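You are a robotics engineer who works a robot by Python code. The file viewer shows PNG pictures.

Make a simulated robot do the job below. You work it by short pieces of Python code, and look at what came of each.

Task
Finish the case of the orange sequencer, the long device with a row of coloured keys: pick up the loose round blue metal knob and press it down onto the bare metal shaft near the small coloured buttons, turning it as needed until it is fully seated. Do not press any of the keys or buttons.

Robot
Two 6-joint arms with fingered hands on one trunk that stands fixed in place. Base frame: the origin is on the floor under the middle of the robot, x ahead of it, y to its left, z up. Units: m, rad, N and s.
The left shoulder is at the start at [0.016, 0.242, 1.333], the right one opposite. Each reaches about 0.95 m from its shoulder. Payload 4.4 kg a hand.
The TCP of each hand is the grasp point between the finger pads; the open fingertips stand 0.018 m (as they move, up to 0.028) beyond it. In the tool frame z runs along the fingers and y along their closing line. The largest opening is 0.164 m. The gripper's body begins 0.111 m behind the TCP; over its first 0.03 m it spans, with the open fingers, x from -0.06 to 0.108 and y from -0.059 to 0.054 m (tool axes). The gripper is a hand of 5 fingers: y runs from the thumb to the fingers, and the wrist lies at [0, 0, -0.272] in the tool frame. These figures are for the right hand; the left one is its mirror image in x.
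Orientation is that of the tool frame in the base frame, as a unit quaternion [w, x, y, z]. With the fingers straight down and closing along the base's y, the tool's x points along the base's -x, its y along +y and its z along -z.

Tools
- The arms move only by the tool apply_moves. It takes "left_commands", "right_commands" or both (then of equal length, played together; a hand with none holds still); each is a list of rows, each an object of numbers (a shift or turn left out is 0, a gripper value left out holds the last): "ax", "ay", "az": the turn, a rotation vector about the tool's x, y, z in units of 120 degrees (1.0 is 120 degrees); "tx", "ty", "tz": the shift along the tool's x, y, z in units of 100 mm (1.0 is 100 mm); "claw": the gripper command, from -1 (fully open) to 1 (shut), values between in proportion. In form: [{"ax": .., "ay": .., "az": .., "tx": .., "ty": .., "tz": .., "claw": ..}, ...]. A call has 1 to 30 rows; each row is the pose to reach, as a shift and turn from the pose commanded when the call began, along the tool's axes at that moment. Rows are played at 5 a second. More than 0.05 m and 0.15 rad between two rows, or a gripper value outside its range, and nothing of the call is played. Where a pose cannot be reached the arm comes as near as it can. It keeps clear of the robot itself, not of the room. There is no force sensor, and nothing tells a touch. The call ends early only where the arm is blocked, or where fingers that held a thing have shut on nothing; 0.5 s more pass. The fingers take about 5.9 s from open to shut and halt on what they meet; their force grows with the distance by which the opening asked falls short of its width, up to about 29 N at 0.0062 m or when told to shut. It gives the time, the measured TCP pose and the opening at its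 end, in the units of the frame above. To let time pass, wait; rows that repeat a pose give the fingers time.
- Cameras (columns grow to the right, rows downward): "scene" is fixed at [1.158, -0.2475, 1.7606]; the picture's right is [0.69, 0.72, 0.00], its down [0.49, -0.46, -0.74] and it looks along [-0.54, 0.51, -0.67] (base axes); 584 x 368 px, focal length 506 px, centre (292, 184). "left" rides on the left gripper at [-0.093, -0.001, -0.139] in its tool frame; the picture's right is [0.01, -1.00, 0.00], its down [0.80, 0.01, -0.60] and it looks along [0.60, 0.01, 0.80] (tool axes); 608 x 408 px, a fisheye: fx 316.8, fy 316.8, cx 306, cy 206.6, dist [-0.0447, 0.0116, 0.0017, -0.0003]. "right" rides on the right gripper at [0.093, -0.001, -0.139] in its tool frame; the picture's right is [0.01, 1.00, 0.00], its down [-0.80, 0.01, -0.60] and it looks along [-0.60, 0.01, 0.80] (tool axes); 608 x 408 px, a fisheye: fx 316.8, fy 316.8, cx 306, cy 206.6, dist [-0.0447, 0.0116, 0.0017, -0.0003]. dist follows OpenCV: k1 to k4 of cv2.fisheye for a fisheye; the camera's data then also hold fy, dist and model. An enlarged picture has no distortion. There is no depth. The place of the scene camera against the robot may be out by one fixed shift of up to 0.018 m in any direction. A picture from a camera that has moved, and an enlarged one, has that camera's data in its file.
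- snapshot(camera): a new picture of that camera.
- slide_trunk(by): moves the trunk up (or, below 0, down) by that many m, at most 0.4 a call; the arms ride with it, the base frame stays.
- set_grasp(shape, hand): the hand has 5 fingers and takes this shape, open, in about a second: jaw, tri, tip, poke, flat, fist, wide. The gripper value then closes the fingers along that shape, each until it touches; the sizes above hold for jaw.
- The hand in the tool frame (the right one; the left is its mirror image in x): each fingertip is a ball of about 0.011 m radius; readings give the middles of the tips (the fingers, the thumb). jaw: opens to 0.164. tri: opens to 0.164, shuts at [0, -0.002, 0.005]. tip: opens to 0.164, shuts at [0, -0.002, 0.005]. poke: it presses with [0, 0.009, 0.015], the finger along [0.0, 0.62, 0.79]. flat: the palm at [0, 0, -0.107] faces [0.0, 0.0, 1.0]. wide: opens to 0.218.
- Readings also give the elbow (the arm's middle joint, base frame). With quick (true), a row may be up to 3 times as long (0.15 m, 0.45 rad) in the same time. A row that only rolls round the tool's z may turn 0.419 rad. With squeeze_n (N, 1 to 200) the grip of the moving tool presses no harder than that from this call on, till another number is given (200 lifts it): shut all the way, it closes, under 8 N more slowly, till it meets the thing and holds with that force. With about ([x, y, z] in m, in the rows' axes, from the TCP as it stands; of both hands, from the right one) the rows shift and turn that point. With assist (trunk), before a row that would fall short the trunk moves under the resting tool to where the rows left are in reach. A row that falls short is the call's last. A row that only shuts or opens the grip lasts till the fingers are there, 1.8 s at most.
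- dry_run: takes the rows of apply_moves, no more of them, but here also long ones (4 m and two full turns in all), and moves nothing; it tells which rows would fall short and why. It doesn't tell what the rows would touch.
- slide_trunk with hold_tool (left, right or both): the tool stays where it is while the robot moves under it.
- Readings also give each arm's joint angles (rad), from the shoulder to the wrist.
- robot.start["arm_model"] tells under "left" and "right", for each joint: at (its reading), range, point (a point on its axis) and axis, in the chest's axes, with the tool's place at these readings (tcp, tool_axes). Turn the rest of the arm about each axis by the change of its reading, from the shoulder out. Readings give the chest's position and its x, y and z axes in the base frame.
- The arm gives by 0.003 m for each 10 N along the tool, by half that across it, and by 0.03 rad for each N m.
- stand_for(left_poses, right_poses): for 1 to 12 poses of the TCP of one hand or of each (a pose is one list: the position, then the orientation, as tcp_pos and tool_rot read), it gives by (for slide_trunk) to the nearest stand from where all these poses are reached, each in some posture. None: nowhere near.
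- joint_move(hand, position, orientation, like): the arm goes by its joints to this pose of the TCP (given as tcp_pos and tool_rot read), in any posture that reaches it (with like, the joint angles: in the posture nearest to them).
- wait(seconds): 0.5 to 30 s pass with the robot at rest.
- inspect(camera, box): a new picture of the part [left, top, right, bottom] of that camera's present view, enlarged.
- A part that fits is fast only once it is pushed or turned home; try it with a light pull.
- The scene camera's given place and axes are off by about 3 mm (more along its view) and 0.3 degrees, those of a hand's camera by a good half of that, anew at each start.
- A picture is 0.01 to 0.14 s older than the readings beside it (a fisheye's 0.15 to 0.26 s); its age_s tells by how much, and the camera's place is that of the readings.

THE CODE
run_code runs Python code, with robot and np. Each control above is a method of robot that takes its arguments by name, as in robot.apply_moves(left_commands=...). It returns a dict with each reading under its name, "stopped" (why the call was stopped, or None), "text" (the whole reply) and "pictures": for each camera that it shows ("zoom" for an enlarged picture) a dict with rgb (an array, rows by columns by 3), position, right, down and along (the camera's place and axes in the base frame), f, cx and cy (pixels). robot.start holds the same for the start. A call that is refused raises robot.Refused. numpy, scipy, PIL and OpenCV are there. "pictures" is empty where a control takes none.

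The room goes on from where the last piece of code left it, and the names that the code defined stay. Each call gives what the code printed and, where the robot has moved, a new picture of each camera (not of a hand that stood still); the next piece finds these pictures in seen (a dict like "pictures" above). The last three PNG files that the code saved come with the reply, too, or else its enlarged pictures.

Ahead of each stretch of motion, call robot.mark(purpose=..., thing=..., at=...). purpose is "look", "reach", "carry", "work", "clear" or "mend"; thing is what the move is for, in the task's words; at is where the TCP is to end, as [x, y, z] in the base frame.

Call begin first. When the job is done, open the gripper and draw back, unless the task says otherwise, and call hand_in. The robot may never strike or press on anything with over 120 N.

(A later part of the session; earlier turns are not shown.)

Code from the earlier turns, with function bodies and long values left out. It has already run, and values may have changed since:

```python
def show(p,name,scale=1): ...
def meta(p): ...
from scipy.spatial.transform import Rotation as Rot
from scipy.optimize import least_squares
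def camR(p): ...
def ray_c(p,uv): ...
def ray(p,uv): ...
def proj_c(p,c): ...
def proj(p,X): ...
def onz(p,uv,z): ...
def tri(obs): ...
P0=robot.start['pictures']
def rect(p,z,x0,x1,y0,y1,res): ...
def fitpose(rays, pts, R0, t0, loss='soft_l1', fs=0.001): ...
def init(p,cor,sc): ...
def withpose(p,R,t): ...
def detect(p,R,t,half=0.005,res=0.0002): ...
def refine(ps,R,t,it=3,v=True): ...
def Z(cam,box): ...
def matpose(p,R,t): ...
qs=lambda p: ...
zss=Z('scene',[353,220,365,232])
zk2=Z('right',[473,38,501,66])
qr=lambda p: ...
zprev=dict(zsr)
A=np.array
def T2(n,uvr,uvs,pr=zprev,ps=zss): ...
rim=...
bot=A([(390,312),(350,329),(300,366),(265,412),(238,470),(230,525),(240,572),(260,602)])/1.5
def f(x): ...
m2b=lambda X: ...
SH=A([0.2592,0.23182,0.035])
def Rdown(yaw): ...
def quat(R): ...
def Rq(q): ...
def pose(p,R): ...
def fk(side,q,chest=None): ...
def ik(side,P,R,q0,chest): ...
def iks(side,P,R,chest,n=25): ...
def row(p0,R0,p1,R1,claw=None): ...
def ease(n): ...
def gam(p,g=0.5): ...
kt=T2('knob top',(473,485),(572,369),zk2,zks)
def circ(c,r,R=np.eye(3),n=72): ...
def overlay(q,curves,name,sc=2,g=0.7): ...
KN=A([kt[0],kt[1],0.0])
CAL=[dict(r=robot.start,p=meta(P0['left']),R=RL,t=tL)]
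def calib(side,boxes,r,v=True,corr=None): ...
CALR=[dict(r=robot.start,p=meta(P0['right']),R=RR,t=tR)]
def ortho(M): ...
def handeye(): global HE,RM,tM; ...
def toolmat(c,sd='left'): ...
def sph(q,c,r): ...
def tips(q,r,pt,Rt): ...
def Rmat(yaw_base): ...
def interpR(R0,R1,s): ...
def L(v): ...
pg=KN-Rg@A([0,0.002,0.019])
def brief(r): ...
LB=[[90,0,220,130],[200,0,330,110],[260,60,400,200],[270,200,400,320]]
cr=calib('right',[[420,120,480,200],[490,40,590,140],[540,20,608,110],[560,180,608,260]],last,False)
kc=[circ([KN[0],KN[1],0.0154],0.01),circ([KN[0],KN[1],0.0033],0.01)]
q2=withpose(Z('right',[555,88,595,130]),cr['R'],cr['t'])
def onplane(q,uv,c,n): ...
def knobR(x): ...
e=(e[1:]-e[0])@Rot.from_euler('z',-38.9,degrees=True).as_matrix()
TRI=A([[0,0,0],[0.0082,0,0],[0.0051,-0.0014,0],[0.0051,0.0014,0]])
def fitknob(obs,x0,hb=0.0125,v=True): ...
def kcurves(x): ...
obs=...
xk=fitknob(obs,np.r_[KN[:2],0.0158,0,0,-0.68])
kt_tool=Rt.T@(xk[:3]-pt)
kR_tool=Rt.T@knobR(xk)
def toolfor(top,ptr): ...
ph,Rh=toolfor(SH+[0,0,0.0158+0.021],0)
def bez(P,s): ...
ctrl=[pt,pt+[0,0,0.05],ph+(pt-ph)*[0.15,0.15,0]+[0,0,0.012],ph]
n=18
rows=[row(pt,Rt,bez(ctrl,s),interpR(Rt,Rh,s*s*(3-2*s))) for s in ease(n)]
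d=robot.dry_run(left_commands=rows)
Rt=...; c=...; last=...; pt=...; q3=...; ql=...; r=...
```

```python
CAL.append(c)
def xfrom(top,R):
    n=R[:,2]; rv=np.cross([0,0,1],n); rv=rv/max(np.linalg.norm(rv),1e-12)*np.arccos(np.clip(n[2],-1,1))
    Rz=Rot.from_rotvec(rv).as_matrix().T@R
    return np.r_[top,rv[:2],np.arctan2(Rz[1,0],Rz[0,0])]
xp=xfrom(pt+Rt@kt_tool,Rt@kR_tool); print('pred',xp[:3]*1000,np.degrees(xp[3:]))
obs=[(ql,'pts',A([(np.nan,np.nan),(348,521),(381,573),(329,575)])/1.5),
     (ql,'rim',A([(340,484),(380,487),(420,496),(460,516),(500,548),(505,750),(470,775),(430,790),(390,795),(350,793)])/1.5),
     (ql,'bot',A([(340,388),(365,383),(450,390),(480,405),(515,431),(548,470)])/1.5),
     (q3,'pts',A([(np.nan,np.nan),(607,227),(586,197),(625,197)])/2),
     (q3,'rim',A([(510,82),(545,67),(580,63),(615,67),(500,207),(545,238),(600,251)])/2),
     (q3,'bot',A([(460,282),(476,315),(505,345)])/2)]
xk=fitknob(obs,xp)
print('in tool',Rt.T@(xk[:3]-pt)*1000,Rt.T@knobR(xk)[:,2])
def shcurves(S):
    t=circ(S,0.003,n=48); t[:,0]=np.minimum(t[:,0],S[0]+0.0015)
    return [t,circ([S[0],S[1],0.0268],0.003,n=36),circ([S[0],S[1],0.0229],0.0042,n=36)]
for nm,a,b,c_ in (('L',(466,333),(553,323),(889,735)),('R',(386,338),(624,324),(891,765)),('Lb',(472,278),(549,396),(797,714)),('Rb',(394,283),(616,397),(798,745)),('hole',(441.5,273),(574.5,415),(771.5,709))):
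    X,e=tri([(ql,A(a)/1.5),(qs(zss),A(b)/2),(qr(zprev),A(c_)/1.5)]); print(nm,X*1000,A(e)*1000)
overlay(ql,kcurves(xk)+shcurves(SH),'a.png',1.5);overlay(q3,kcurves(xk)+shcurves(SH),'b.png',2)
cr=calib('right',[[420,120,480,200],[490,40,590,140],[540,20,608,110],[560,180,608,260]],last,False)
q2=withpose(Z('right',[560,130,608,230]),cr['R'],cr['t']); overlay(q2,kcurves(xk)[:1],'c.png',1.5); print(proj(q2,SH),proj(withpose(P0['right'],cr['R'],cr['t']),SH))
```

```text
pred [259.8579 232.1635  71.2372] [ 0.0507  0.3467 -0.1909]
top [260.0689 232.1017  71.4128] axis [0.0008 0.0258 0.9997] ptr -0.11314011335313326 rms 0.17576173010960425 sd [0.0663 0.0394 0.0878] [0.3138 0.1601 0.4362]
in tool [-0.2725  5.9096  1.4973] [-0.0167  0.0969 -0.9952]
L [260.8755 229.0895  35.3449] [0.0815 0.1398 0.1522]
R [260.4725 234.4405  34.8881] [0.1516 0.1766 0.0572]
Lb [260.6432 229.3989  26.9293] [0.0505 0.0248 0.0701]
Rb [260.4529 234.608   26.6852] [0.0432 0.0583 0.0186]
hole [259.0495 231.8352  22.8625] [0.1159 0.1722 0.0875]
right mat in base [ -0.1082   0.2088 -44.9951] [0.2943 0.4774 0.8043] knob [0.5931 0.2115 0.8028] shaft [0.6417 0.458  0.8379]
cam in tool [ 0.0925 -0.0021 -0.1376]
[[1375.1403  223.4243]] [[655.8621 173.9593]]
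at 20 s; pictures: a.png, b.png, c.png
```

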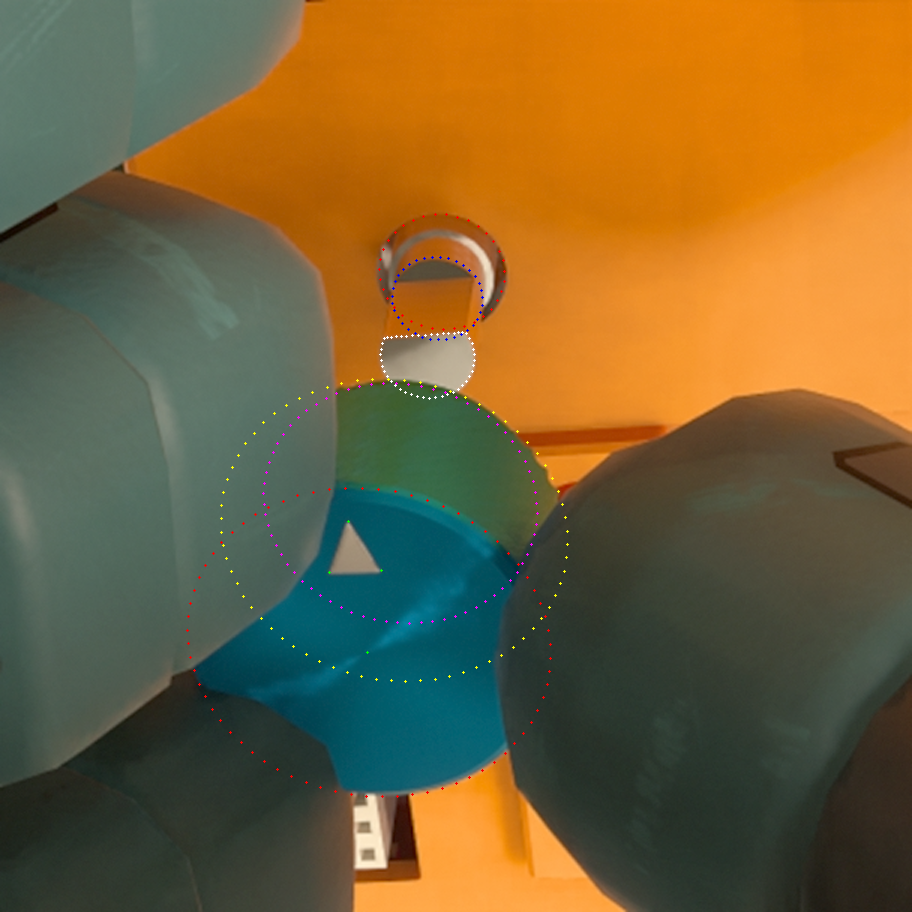

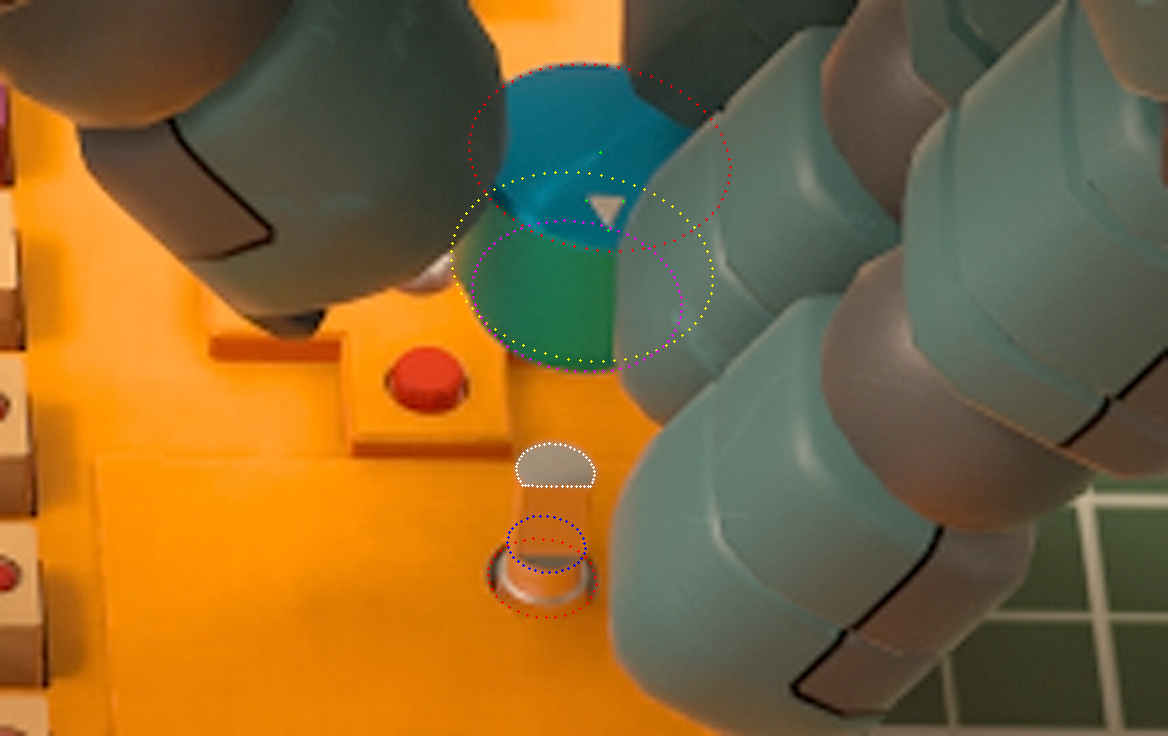

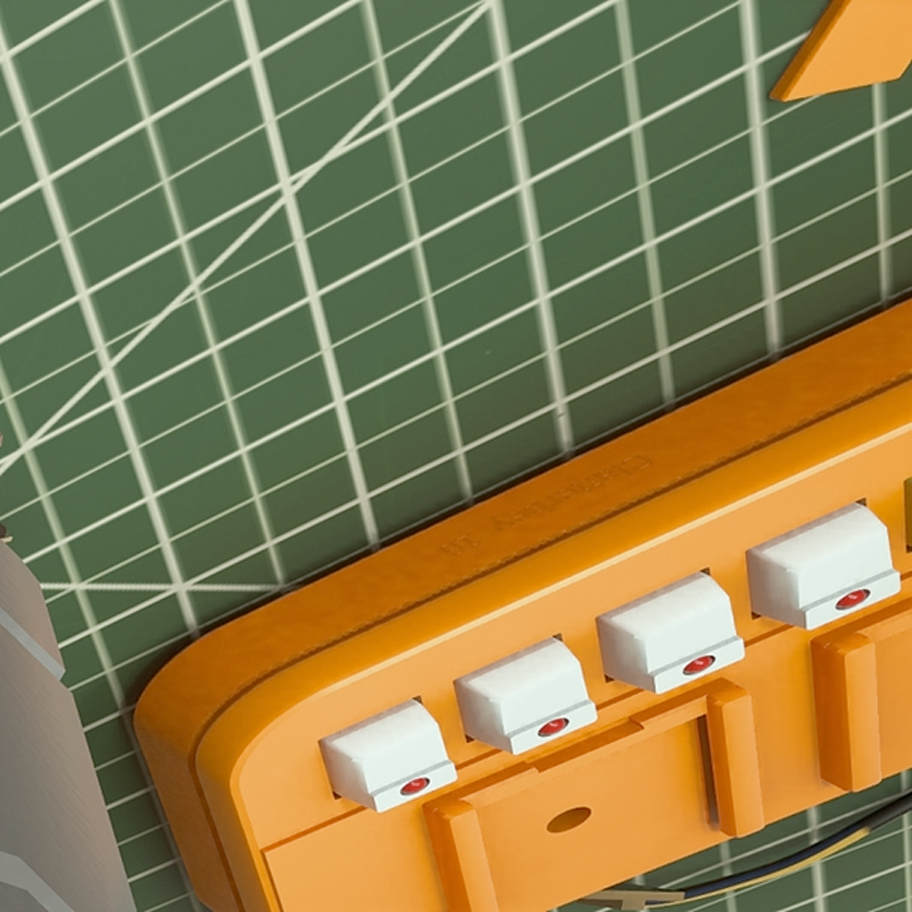

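```python
# knob shape from the free-standing pictures
qa=withpose(Z('left',[235,130,385,280]),CAL[3]['R'],CAL[3]['t'])
ba=A([(310,272),(318,240),(340,212),(375,191),(445,190),(480,208),(505,238),(516,275)])/1.5
def f(x): return np.r_[np.linalg.norm(onz(qa,ba,x[0])[:,:2]-KN[:2],axis=1)-x[1],np.linalg.norm(onz(qr(zk2),bot[[0,1,2,6,7]],x[0])[:,:2]-KN[:2],axis=1)-x[1]]*1000
s=least_squares(f,[0.003,0.01]); print(s.x*1000,s.fun); HB,RB=0.01588-s.x[0],s.x[1]
def f(x): return (np.linalg.norm(onz(qr(zk2),rim,x[0])[:,:2]-KN[:2],axis=1)-x[1])*1000
s=least_squares(f,[0.015,0.01]); print(s.x*1000,s.fun); HR,RRim=0.01588-s.x[0],s.x[1]
def fitknob(obs,x0,v=True):
    def f(x):
        R=knobR(x);c=x[:3];n=R[:,2];res=[]
        for q,kind,uv in obs:
            if kind=='pts':
                for i,u in enumerate(uv):
                    if np.isnan(u[0]): continue
                    d=ray(q,u)[0]; w=c+R@TRI[i]-q['position']; res.append(w-d*(w@d))
            else:
                h,rad={'rim':(HR,RRim),'bot':(HB,RB)}[kind]
                cc=c-n*h; res.append(np.linalg.norm(onplane(q,uv,cc,n)-cc,axis=1)-rad)
        return np.concatenate(res)*1000
    s=least_squares(f,x0,x_scale=[.001]*3+[.05]*3)
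    if v: print('top',s.x[:3]*1000,'axis',knobR(s.x)[:,2],'ptr',np.degrees(s.x[5]),'rms',np.sqrt((s.fun**2).mean()),'bottom-shaft',(s.x[:3]-knobR(s.x)[:,2]*0.0158-SH)*1000)
    return s.x
xk=fitknob(obs,xp)
print('in tool',Rt.T@(xk[:3]-pt)*1000,Rt.T@knobR(xk)[:,2])
```

```text
[3.4768 9.9827] [ 0.1517  0.0588 -0.0499 -0.0106 -0.1282 -0.2014 -0.2598 -0.0536  0.091
  0.2021  0.3573 -0.1204 -0.0369]
[15.1987 10.0025] [-0.0368  0.0485 -0.0948 -0.0896 -0.1128  0.0756  0.1307  0.1306  0.0394
 -0.1384 -0.1785 -0.0416  0.0193  0.0862  0.1312  0.0311]
top [260.0618 232.1781  71.4746] axis [-0.0068  0.0447  0.999 ] ptr -0.8747391930911033 rms 0.1838424934998523 bottom-shaft [ 0.9698 -0.3479 20.6907]
in tool [-0.2594  5.9892  1.4408] [-0.0073  0.1149 -0.9933]
at 20 s; pictures: 142_zoom.png
```

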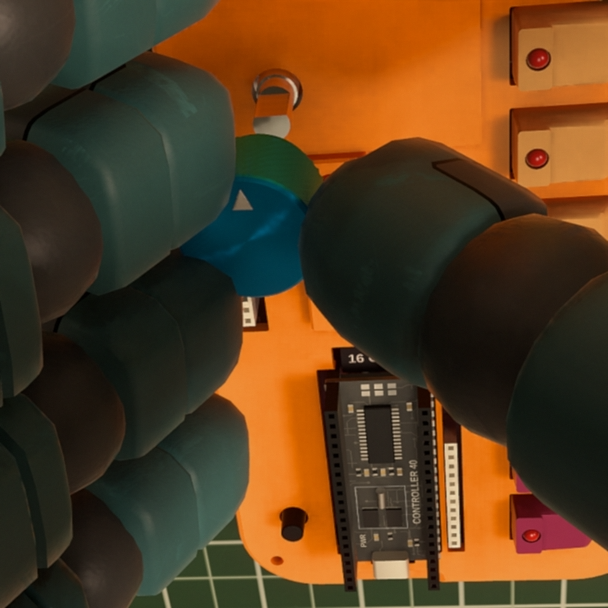

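```python
from scipy.ndimage import map_coordinates, gaussian_filter, label, binary_dilation
def edges(q,x,w=0.0009):
    R=knobR(x);c=x[:3];n=R[:,2]; im=q['rgb'].astype(float); out={'far':[],'near':[],'bot':[]}
    v=q['position']-c; az=np.arctan2(v@R[:,1],v@R[:,0])
    s=np.linspace(-w,w,37)
    for kind,h,angs in (('far',0.0005,np.arange(115,246,4)),('near',0.0007,np.arange(-70,71,4)),('bot',0.0125,np.arange(-85,86,3))):
        for a in angs:
            t=az+np.radians(a); u=R@A([np.cos(t),np.sin(t),0])
            uv=proj(q,c-n*h+np.outer(0.0099+s,u))
            col=np.stack([map_coordinates(im[...,k],[uv[:,1]-.5,uv[:,0]-.5],order=1) for k in range(3)],1)
            i,o=col[:4].mean(0),col[-4:].mean(0)
            if kind=='near':
                if not(i[0]<15 and i[2]>i[1] and o[1]>o[2] and o[0]<0.6*o[1]): continue
                sig=col[:,1]-col[:,2]
            else:
                if not(i[0]<0.75*i[1] and o[0]>120): continue
                if kind=='far' and i[0]>15: continue
                if kind=='bot' and i[2]>0.8*i[1] and i[0]>0.4*i[1]: continue
                sig=col[:,0]
            g=np.gradient(gaussian_filter(sig,1.0)); k=np.argmax(g)
            if k<3 or k>33: continue
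            ww=np.clip(g-0.4*g[k],0,None)*(np.abs(np.arange(37)-k)<7); kk=(ww*np.arange(37)).sum()/ww.sum()
            out[kind].append([np.interp(kk,np.arange(37),uv[:,0]),np.interp(kk,np.arange(37),uv[:,1]),a])
    return {k:A(v).reshape(-1,3) for k,v in out.items()}
def tricent(q,x):
    R=knobR(x); u=proj(q,x[:3]+R@TRI[1:].mean(0))[0]; im=q['rgb'].astype(float)
    rad=q['f']*0.003/np.linalg.norm(q['position']-x[:3])
    yy,xx=np.mgrid[:im.shape[0],:im.shape[1]]+.5; m=np.hypot(xx-u[0],yy-u[1])<rad
    top=np.percentile(im[...,0][np.hypot(xx-u[0],yy-u[1])<rad/2],90)
    lab,_=label((im[...,0]>0.6*top)&m); 
    if lab.max()==0: return None
    k=np.argmax(np.bincount(lab.ravel())[1:])+1; mm=lab==k
    return A([xx[mm].mean(),yy[mm].mean()])
def autofit(qs_,x0,it=3,v=True,prior=None):
    x=np.r_[x0[:6],0.0099,0.0125,0.0004,0.0008]
    for _ in range(it):
        E=[edges(q,x) for q in qs_]; Tc=[tricent(q,x) for q in qs_]
        def f(x):
            R=knobR(x);c=x[:3];n=R[:,2];res=[]
            for q,e,tc in zip(qs_,E,Tc):
                for kind,h in (('far',x[8]),('near',x[9]),('bot',x[7])):
                    uv=e[kind]
                    if kind=='bot': uv=uv[np.abs(uv[:,2])>(40 if q['f']>5000 else 12)]
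                    if len(uv)==0: continue
                    cc=c-n*h; res.append(np.linalg.norm(onplane(q,uv[:,:2],cc,n)-cc,axis=1)-x[6])
                if tc is not None:
                    d=ray(q,tc)[0]; w=c+R@TRI[1:].mean(0)-q['position']; res.append(2*(w-d*(w@d)))
            res.append((x[6:]-[0.0099,0.0125,0.0005,0.0007])*0.5)
            if prior is not None: res.append((x[:6]-prior)*[.1,.1,.1,.003,.003,.001])
            return np.concatenate(res)*1000
        s=least_squares(f,x,x_scale=[.001]*3+[.05]*3+[.001]*4,loss='soft_l1',f_scale=0.05); x=s.x
    if v: print([{k:len(v) for k,v in e.items()} for e in E],'\n top',x[:3]*1000,'axis',knobR(x)[:,2],'ptr %.1f'%np.degrees(x[5]),'shape',x[6:]*1000,'rms %.3f'%np.sqrt((s.fun**2).mean()),'bottom-shaft',(x[:3]-knobR(x)[:,2]*0.0158-SH)*1000)
    return x
ql2=withpose(Z('left',[275,150,325,205]),c['R'],c['t'])
xa=autofit([ql,q3],xk); xa=autofit([ql2,q3],xk); xb=autofit([ql2],xk)
print('in tool',Rt.T@(xa[:3]-pt)*1000,Rt.T@knobR(xa)[:,2])
overlay(ql2,kcurves(xa),'a.png',1.5);overlay(q3,kcurves(xa),'b.png',2)
```

```text
[{'far': 11, 'near': 12, 'bot': 22}, {'far': 10, 'near': 15, 'bot': 10}] 
 top [260.3528 232.1579  71.9642] axis [-0.003   0.0438  0.999 ] ptr -1.3 shape [ 9.7323 12.688   0.4727  0.7502] rms 0.145 bottom-shaft [ 1.2004 -0.3538 21.1794]
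[{'far': 11, 'near': 12, 'bot': 23}, {'far': 10, 'near': 15, 'bot': 11}] 
 top [260.4032 232.1091  72.0296] axis [-0.0026  0.0418  0.9991] ptr -0.9 shape [ 9.6843 12.7301  0.4444  0.8061] rms 0.140 bottom-shaft [ 1.2445 -0.3715 21.2435]
[{'far': 11, 'near': 12, 'bot': 23}] 
 top [259.7402 232.3542  70.8426] axis [-0.0041  0.0624  0.998 ] ptr -1.2 shape [ 9.825  12.4945  0.5072  0.6624] rms 0.072 bottom-shaft [ 0.6049 -0.451  20.0735]
in tool [-0.6158  5.992   0.891 ] [-0.0117  0.1125 -0.9936]
at 20 s; pictures: a.png, b.png
```

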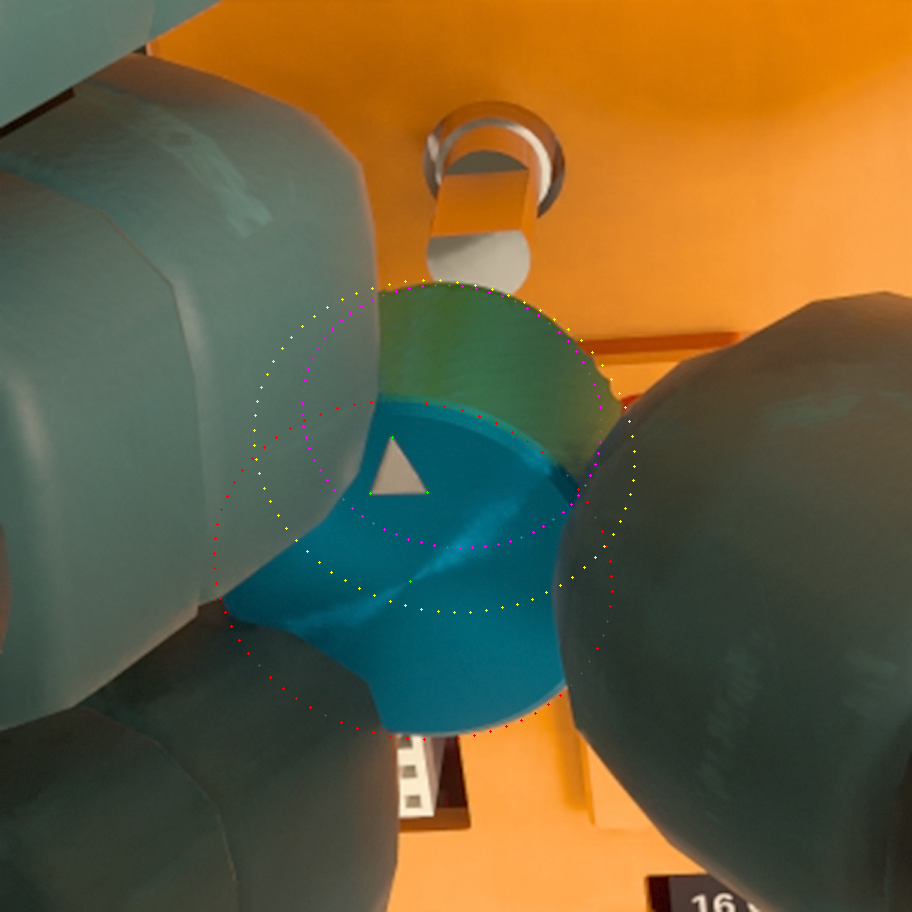

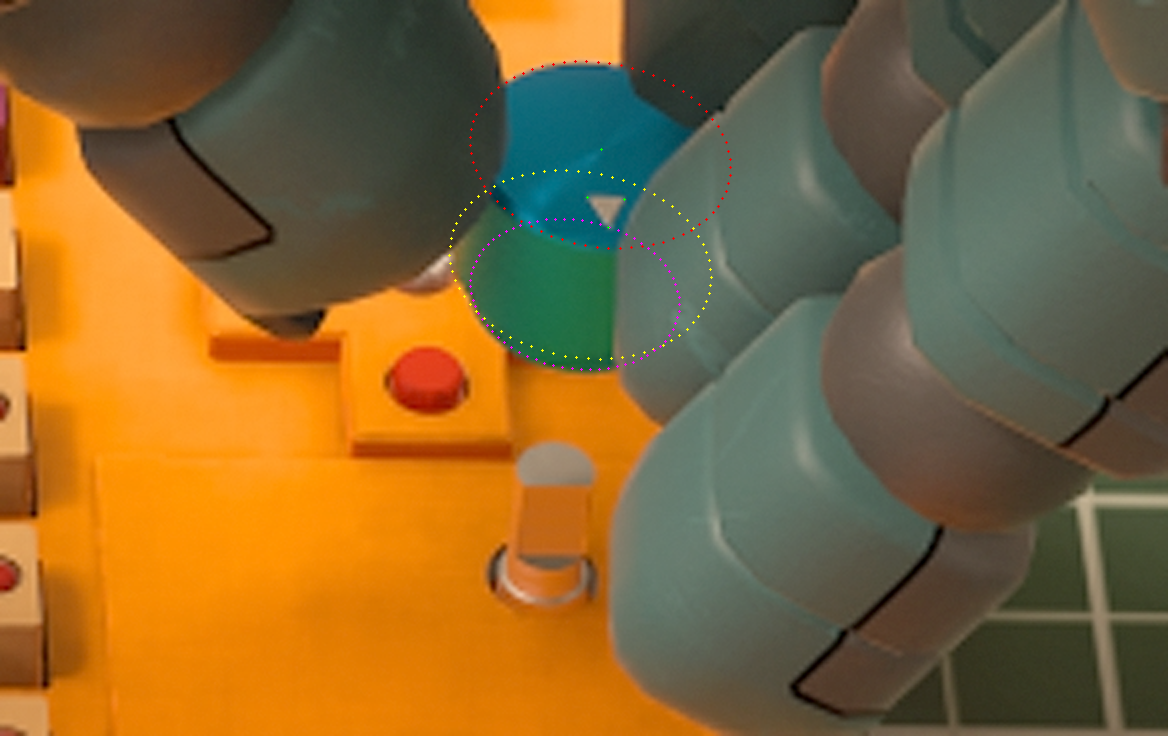

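```python
xk=A([0.2600,0.23217,0.07135,-0.040,-0.002,np.radians(-0.8)])
kt_tool=Rt.T@(xk[:3]-pt); kR_tool=Rt.T@knobR(xk); print(kt_tool*1000,kR_tool[:,2])
ref_img=ql2['rgb'].copy()
def go(p1,R1,n,**kw):
    global last
    rows=[row(pt,Rt,pt+(p1-pt)*s,interpR(Rt,R1,s)) for s in ease(n)]
    last=robot.apply_moves(left_commands=rows,**kw); brief(last)
LB2=[[90,0,220,130],[170,0,280,110],[270,220,400,335],[400,0,540,140],[60,100,140,260],[480,100,590,260]]
def look(fit=True):
    global c,pt,Rt,ql2,q3,xp,xa
    c=calib('left',LB2,last,False); pt,Rt=toolmat(c); print('tool',pt*1000,Rt[:,2])
    xp=xfrom(pt+Rt@kt_tool,Rt@kR_tool); print('pred top',xp[:3]*1000,'axis',knobR(xp)[:,2],'ptr %.1f'%np.degrees(xp[5]),'bottom-shaft',(xp[:3]-knobR(xp)[:,2]*0.0158-SH)*1000)
    ql2=withpose(Z('left',[275,150,325,205]),c['R'],c['t']); q3=qs(Z('scene',[350,214,370,236]))
    if fit:
        try:
            xa=autofit([ql2,q3],xp); print('in tool',Rt.T@(xa[:3]-pt)*1000,Rt.T@knobR(xa)[:,2])
        except Exception as e: print('fit failed',e)
    overlay(ql2,kcurves(xp),'a.png',1.5);overlay(q3,kcurves(xp)+shcurves(SH)[2:],'b.png',2)
p1,R1=toolfor(SH+[0,0,0.0158+0.0015],0)
robot.mark(purpose='carry',thing='blue metal knob',at=L(m2b(p1)))
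go(p1,R1,6); look()
```

```text
[-0.1963  5.9666  1.5629] [-0.0125  0.1107 -0.9938]
{'stopped': None, 'time': 21.5, 'left_tcp_pos': [0.6363, 0.457, 0.8565], 'left_tool_rot': [0.028, 0.417, 0.907, 0.045], 'left_finger_gap': 0.0165, 'left_fingertips': [[-0.0429, 0.0178, 0.0056], [-0.0137, 0.0178, 0.0054], [0.0133, 0.0178, 0.0055], [0.0428, 0.0178, 0.006], [0.0004, -0.0158, -0.0003]], 'left_joint angles': [0.712, 0.565, 0.0, 1.049, 0.456, -1.693, 0.632], 'chest position': [0.0118, 0.0031, 1.2847]}
left mat in base [  0.051   -0.1152 -44.9107] [0.293  0.4787 0.8021] knob [0.5921 0.2133 0.803 ] shaft [0.6401 0.4599 0.8379]
cam in tool [-0.093  -0.0023 -0.1387]
tool [258.1193 225.2812  53.3473] [ 0.02    0.1046 -0.9943]
pred top [258.8043 231.3447  52.4273] axis [0.0011 0.0048 1.    ] ptr 0.1 bottom-shaft [-0.4128 -0.5514  1.6274]
[{'far': 8, 'near': 10, 'bot': 10}, {'far': 14, 'near': 14, 'bot': 7}] 
 top [258.3346 231.3596  51.5696] axis [-0.0112  0.0028  0.9999] ptr 0.9 shape [ 9.8216 12.624   0.3953  0.6691] rms 0.107 bottom-shaft [-0.689  -0.5044  0.7707]
in tool [0.2832 5.8545 2.4079] [-0.0005  0.1078 -0.9942]
at 22 s; pictures: scene, left, a.png, b.png
```

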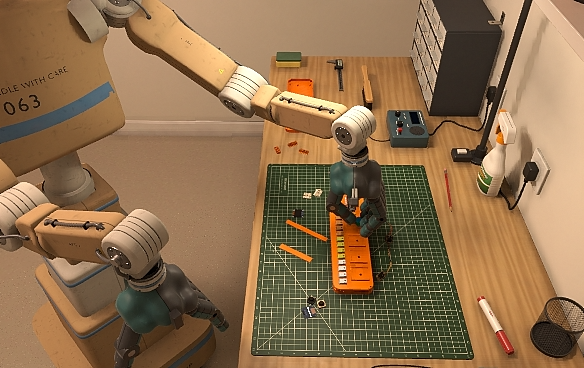

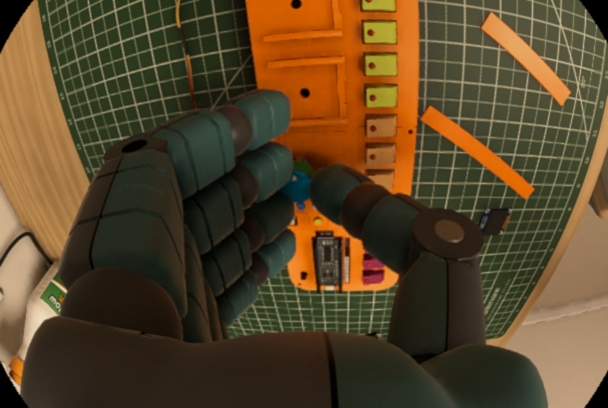

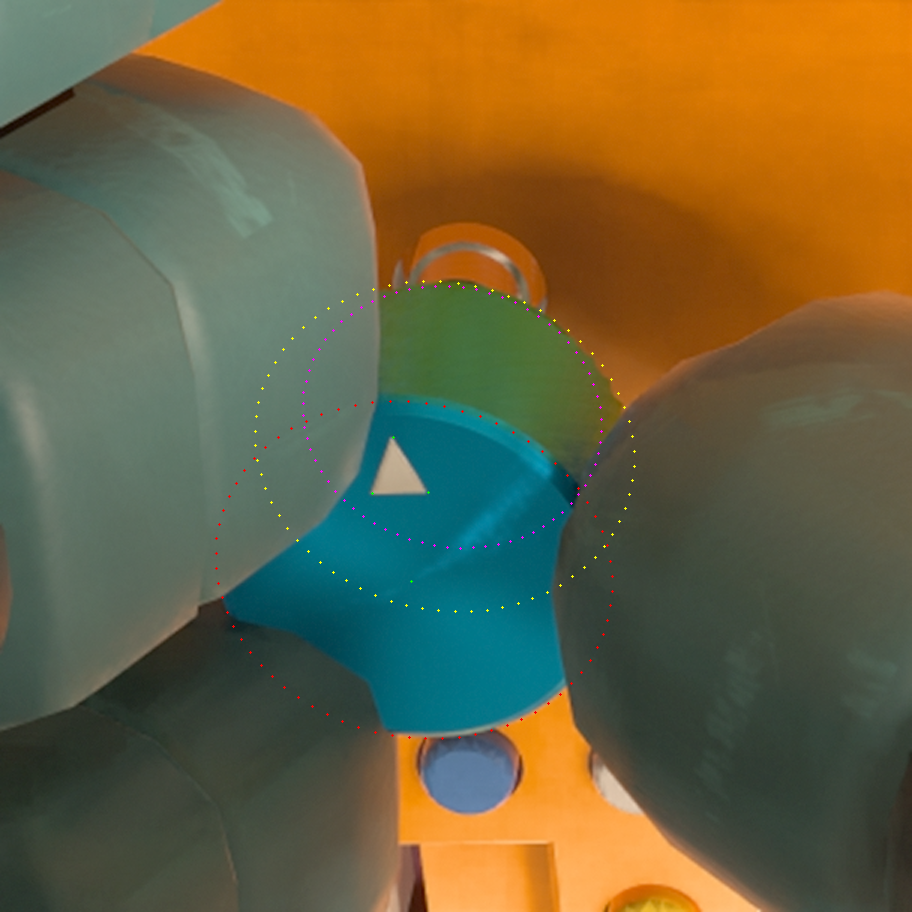

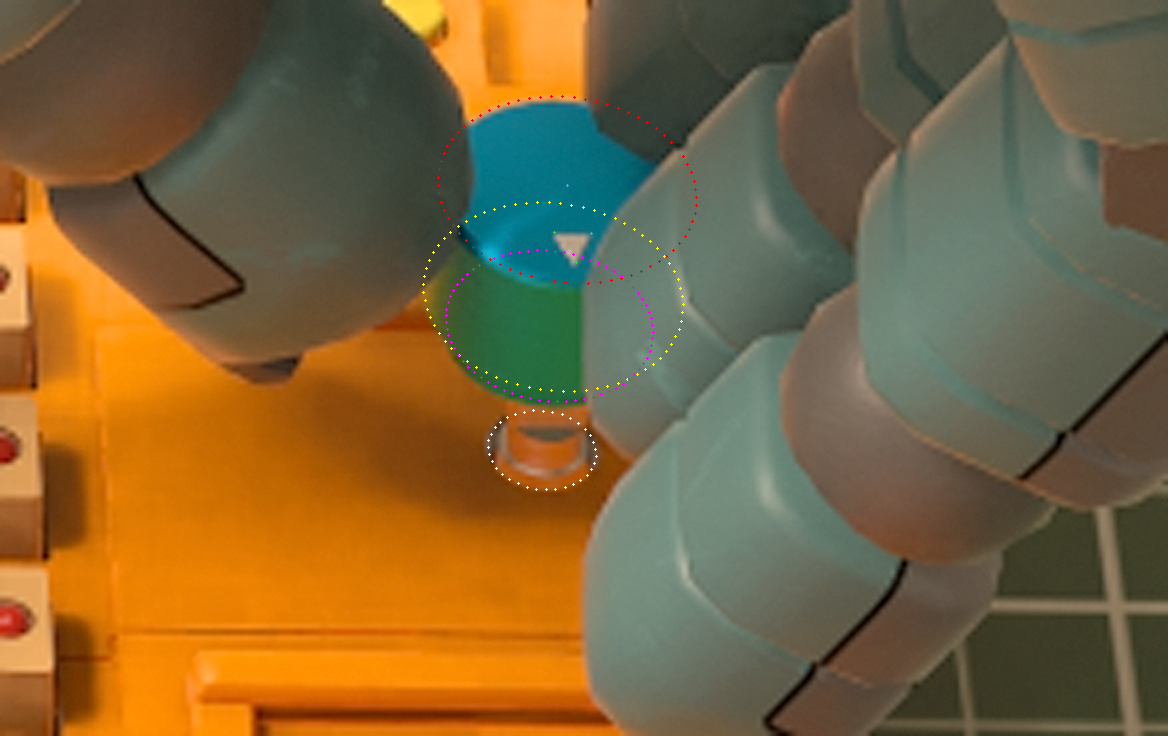

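```python
look()
```

```text
left mat in base [  0.052   -0.1159 -44.9113] [0.293  0.4787 0.8021] knob [0.5921 0.2133 0.803 ] shaft [0.6401 0.4599 0.8379]
cam in tool [-0.093  -0.0023 -0.1387]
tool [258.121  225.285   53.3459] [ 0.02    0.1046 -0.9943]
pred top [258.8059 231.3485  52.4257] axis [0.0011 0.0048 1.    ] ptr 0.1 bottom-shaft [-0.4113 -0.5479  1.6259]
[{'far': 7, 'near': 10, 'bot': 10}, {'far': 14, 'near': 14, 'bot': 8}] 
 top [258.318  231.3628  51.5466] axis [-0.0111 -0.0006  0.9999] ptr 0.9 shape [ 9.8269 12.6423  0.3945  0.683 ] rms 0.108 bottom-shaft [-0.7062 -0.4473  0.7476]
in tool [0.3016 5.8503 2.4287] [-0.0008  0.1044 -0.9945]
at 22 s; pictures: a.png, b.png
```

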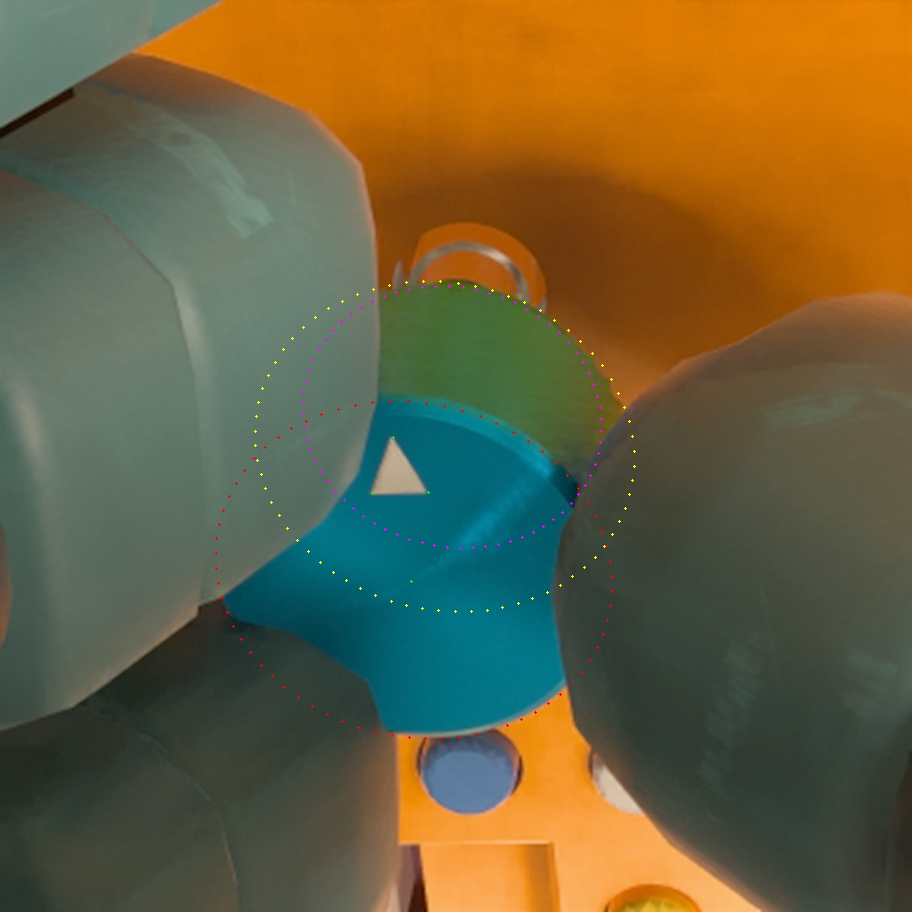

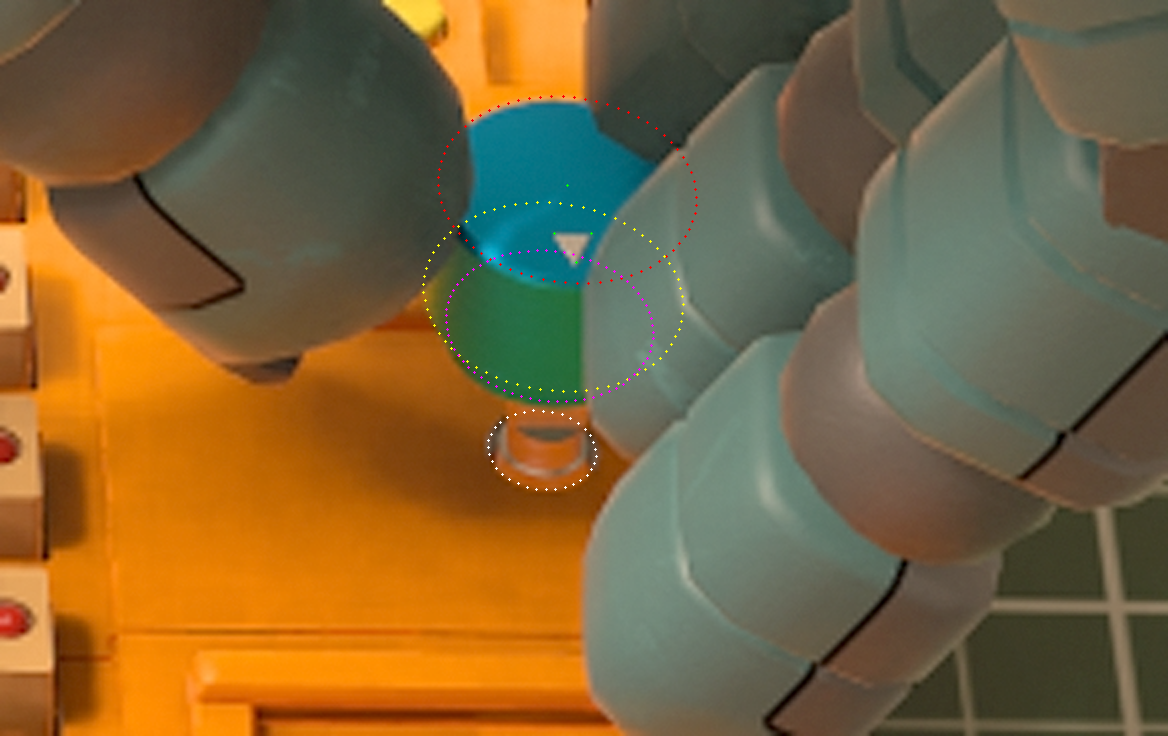

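```python
kt_tool=kt_tool+A([0.0001,-0.00003,0.00018])
def shifts(ds,**kw):
    global last
    rows=[row(pt,Rt,pt+A(d)/1000,Rt) for d in ds]
    last=robot.apply_moves(left_commands=rows,**kw); brief(last)
pcmd=pt+A([0.5,0.53,-4.4])/1000
robot.mark(purpose='work',thing='blue metal knob onto the metal shaft',at=L(m2b(pcmd)))
shifts([(0.4,0.43,-0.2),(0.5,0.53,-0.7),(0.5,0.53,-1.5),(0.5,0.53,-2.5),(0.5,0.53,-3.5),(0.5,0.53,-4.4)])
look(); print('off command',(pt-pcmd)*1000)
```

```text
{'stopped': None, 'time': 23.3, 'left_tcp_pos': [0.6371, 0.455, 0.8533], 'left_tool_rot': [0.028, 0.417, 0.907, 0.045], 'left_finger_gap': 0.013, 'left_fingertips': [[-0.0429, 0.0178, 0.0056], [-0.0137, 0.0178, 0.0054], [0.0133, 0.0178, 0.0055], [0.0428, 0.0178, 0.006], [-0.0012, -0.0155, 0.0019]], 'left_joint angles': [0.714, 0.562, 0.0, 1.035, 0.452, -1.681, 0.628], 'chest position': [0.0118, 0.0032, 1.2847]}
left mat in base [  0.0945  -0.0122 -44.8387] [0.2938 0.4779 0.8047] knob [0.5933 0.2129 0.8049] shaft [0.641  0.4595 0.8402]
cam in tool [-0.0929 -0.0004 -0.1382]
tool [258.9581 225.9973  47.6886] [ 0.0201  0.1036 -0.9944]
pred top [259.5504 232.056   46.5792] axis [0.0011 0.0058 1.    ] ptr 0.1 bottom-shaft [ 0.3325  0.1442 -4.2205]
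[{'far': 12, 'near': 7, 'bot': 0}, {'far': 0, 'near': 13, 'bot': 0}] 
 top [259.9859 231.5789  46.5984] axis [-0.0008 -0.0589  0.9983] ptr 0.6 shape [ 9.6073 12.5     0.5575  0.9775] rms 0.111 bottom-shaft [ 0.7988  0.6892 -4.1742]
in tool [-0.5685  5.4994  1.6832] [-0.0157  0.0463 -0.9988]
off command [ 0.3371  0.1822 -1.2572]
at 23 s; pictures: scene, left, a.png, b.png
```

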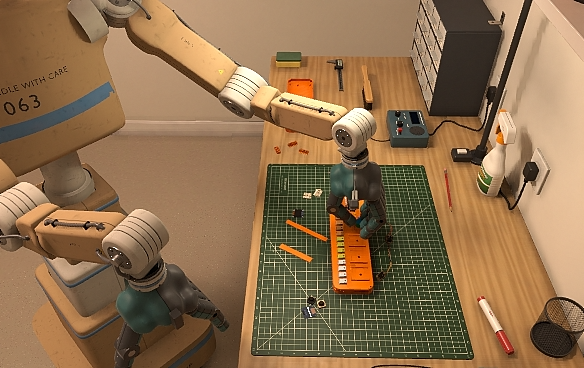

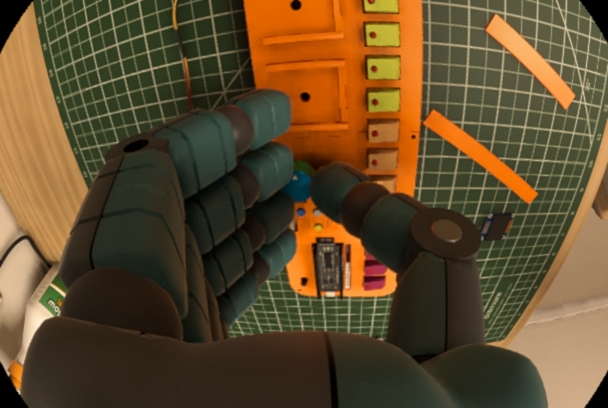

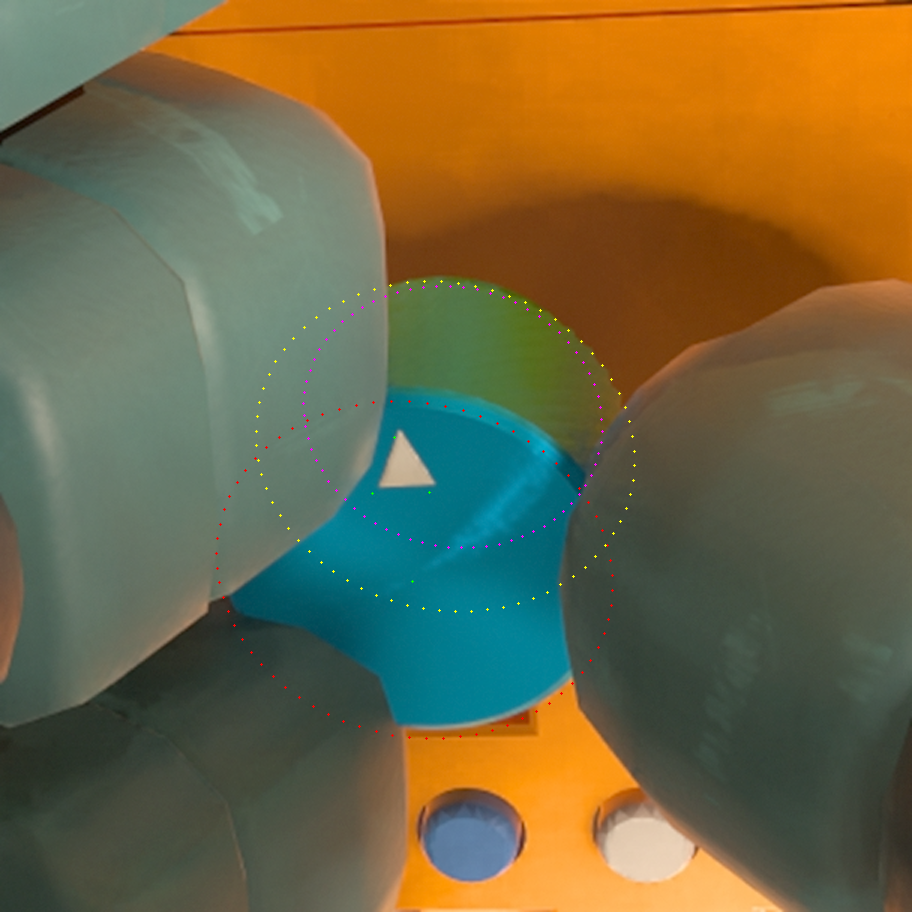

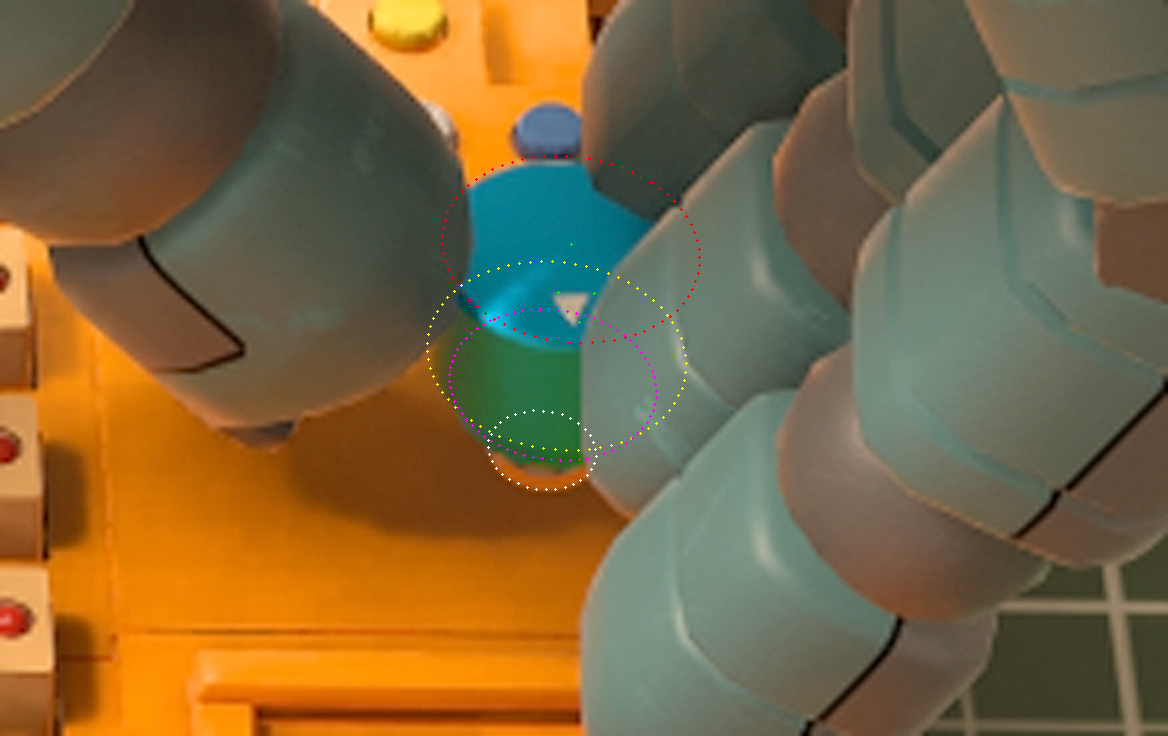

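```python
def heights(xg):
    out=[]
    for q in (ql2,q3):
        tc=tricent(q,xg); d=ray(q,tc)[0]; 
        # height at which the pointer lies 6.13 mm from the shaft's axis
        zs_=xg[2]+np.linspace(-0.004,0.004,801); P=q['position']+np.outer((zs_-q['position'][2])/d[2],d)
        rr=np.linalg.norm(P[:,:2]-SH[:2],axis=1); k=np.argmin(np.abs(rr-0.00613))
        out.append((round(zs_[k]*1000,2),round(np.degrees(np.arctan2(P[k,1]-SH[1],P[k,0]-SH[0])),1)))
    X,e=tri([(q,tricent(q,xg)) for q in (ql2,q3)])
    print('top height, pointer (left, scene):',out,'pointer rel. shaft',(X-SH)*1000,'miss',e[0]*1000)
heights(xp)
pcmd=pt+A([0,0,-3.0])/1000
robot.mark(purpose='work',thing='blue metal knob onto the metal shaft',at=L(m2b(pcmd)))
shifts([(0,0,-0.75),(0,0,-1.5),(0,0,-2.25),(0,0,-3.0)])
look(False); print('off command',(pt-pcmd)*1000); heights(xp)
```

```text
top height, pointer (left, scene): [(np.float64(45.25), np.float64(1.4)), (np.float64(45.81), np.float64(-1.5))] pointer rel. shaft [ 7.1253 -0.2501 11.8926] miss 0.07580323470918607
{'stopped': None, 'time': 24.6, 'left_tcp_pos': [0.6367, 0.4554, 0.849], 'left_tool_rot': [0.028, 0.417, 0.907, 0.045], 'left_finger_gap': 0.013, 'left_fingertips': [[-0.0429, 0.0178, 0.0056], [-0.0137, 0.0178, 0.0054], [0.0133, 0.0178, 0.0055], [0.0428, 0.0178, 0.006], [-0.0012, -0.0155, 0.0019]], 'left_joint angles': [0.714, 0.559, 0.0, 1.028, 0.449, -1.676, 0.627], 'chest position': [0.0118, 0.0031, 1.2847]}
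left mat in base [  0.0194   0.0684 -44.9923] [0.2939 0.4766 0.8029] knob [0.5927 0.2107 0.8025] shaft [0.6412 0.4572 0.8377]
cam in tool [-0.0951 -0.0021 -0.1389]
tool [258.5978 225.7085  46.5629] [ 0.0203  0.1047 -0.9943]
pred top [259.1884 231.7686  45.4605] axis [0.0009 0.0047 1.    ] ptr 0.1 bottom-shaft [-0.0251 -0.1254 -5.3393]
off command [-0.3603 -0.2888  1.8743]
top height, pointer (left, scene): [(np.float64(44.73), np.float64(-2.1)), (np.float64(43.75), np.float64(-3.1))] pointer rel. shaft [4.8036 0.0552 7.4236] miss 0.176097621280242
at 25 s; pictures: scene, a.png, b.png
```

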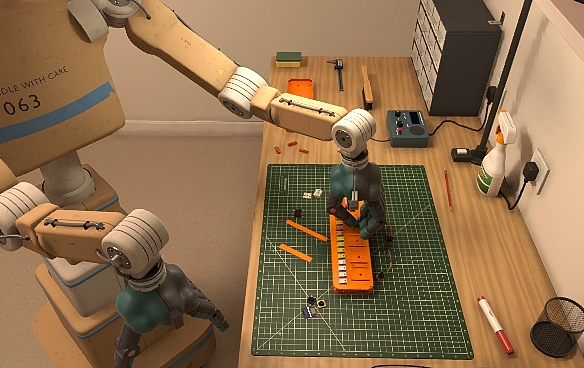

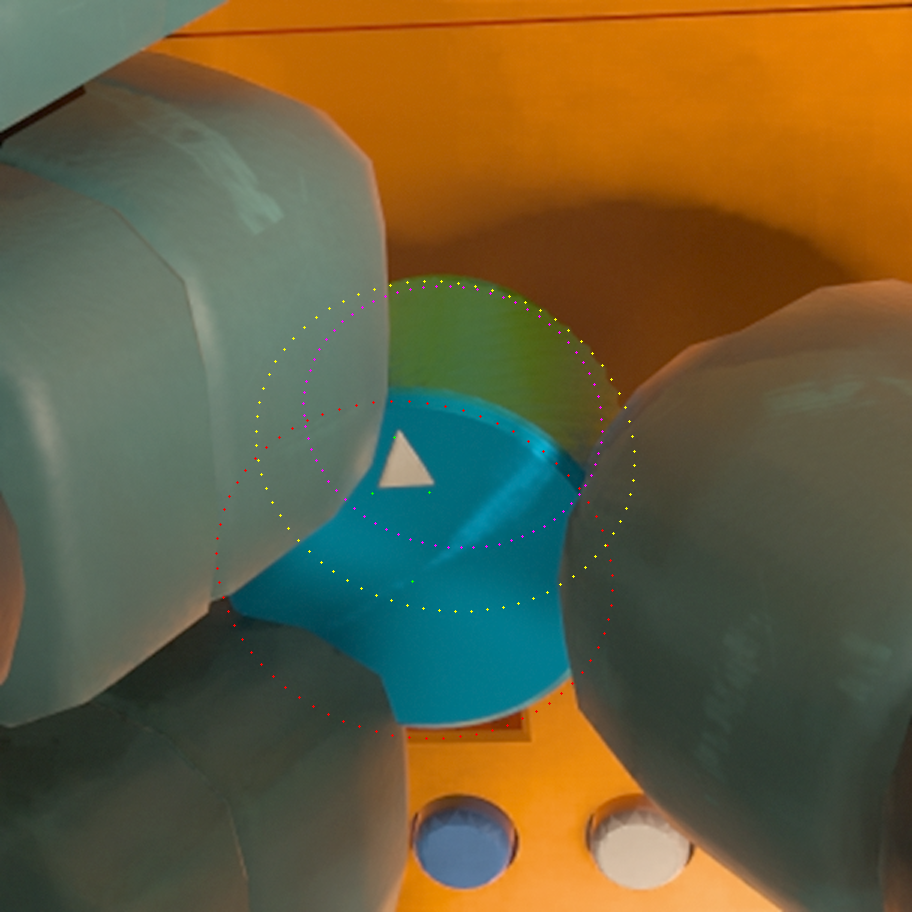

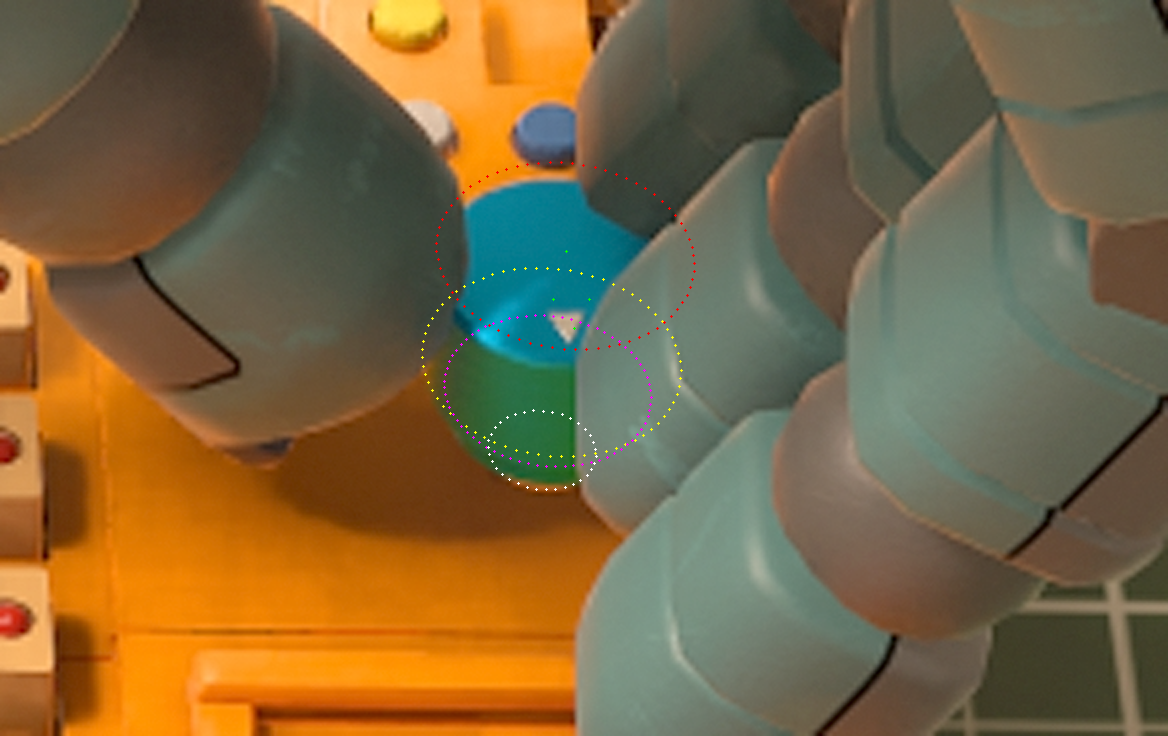

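```python
s_=robot.snapshot(camera='left'); print(s_['text'], meta(s_['pictures']['left']))
c=calib('left',LB2,last,True)
look(False); heights(xp); print(meta(ql2)['age_s'],meta(q3)['age_s'])
```

```text
taken {'position': array([0.6847, 0.3737, 0.9882]), 'right': array([-0.7635, -0.6373, -0.104 ]), 'down': array([-0.5639,  0.5795,  0.5885]), 'along': array([-0.3148,  0.5081, -0.8017]), 'f': 316.8, 'cx': 306.0, 'cy': 206.6, 'fy': 316.8, 'dist': array([-0.0447,  0.0116,  0.0017, -0.0003]), 'model': 'fisheye', 'age_s': 0.183, 'rgb': (408, 608, 3)}
241 0.0002504673239241984 0.0005242297661338083 [0.3489 0.2036 0.1856]
247 0.00023190978596209492 0.0005299795043461051 [0.3489 0.2036 0.1856]
247 0.00023243865730336805 0.000529679456602249 [0.3489 0.2036 0.1856]
left mat in base [  0.0179   0.0695 -44.9914] [0.2939 0.4766 0.8029] knob [0.5927 0.2107 0.8025] shaft [0.6412 0.4572 0.8377]
cam in tool [-0.0951 -0.0021 -0.1389]
left mat in base [  0.0183   0.0693 -44.9917] [0.2939 0.4766 0.8029] knob [0.5927 0.2107 0.8025] shaft [0.6412 0.4572 0.8377]
cam in tool [-0.0951 -0.0021 -0.1389]
tool [258.5959 225.7041  46.5644] [ 0.0203  0.1048 -0.9943]
pred top [259.1866 231.7643  45.462 ] axis [0.0008 0.0047 1.    ] ptr 0.1 bottom-shaft [-0.0266 -0.1295 -5.3378]
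top height, pointer (left, scene): [(np.float64(44.73), np.float64(-2.2)), (np.float64(43.76), np.float64(-3.0))] pointer rel. shaft [4.8059 0.0559 7.4279] miss 0.16858244456335708
0.183 0.085
at 25 s; pictures: a.png, b.png
```

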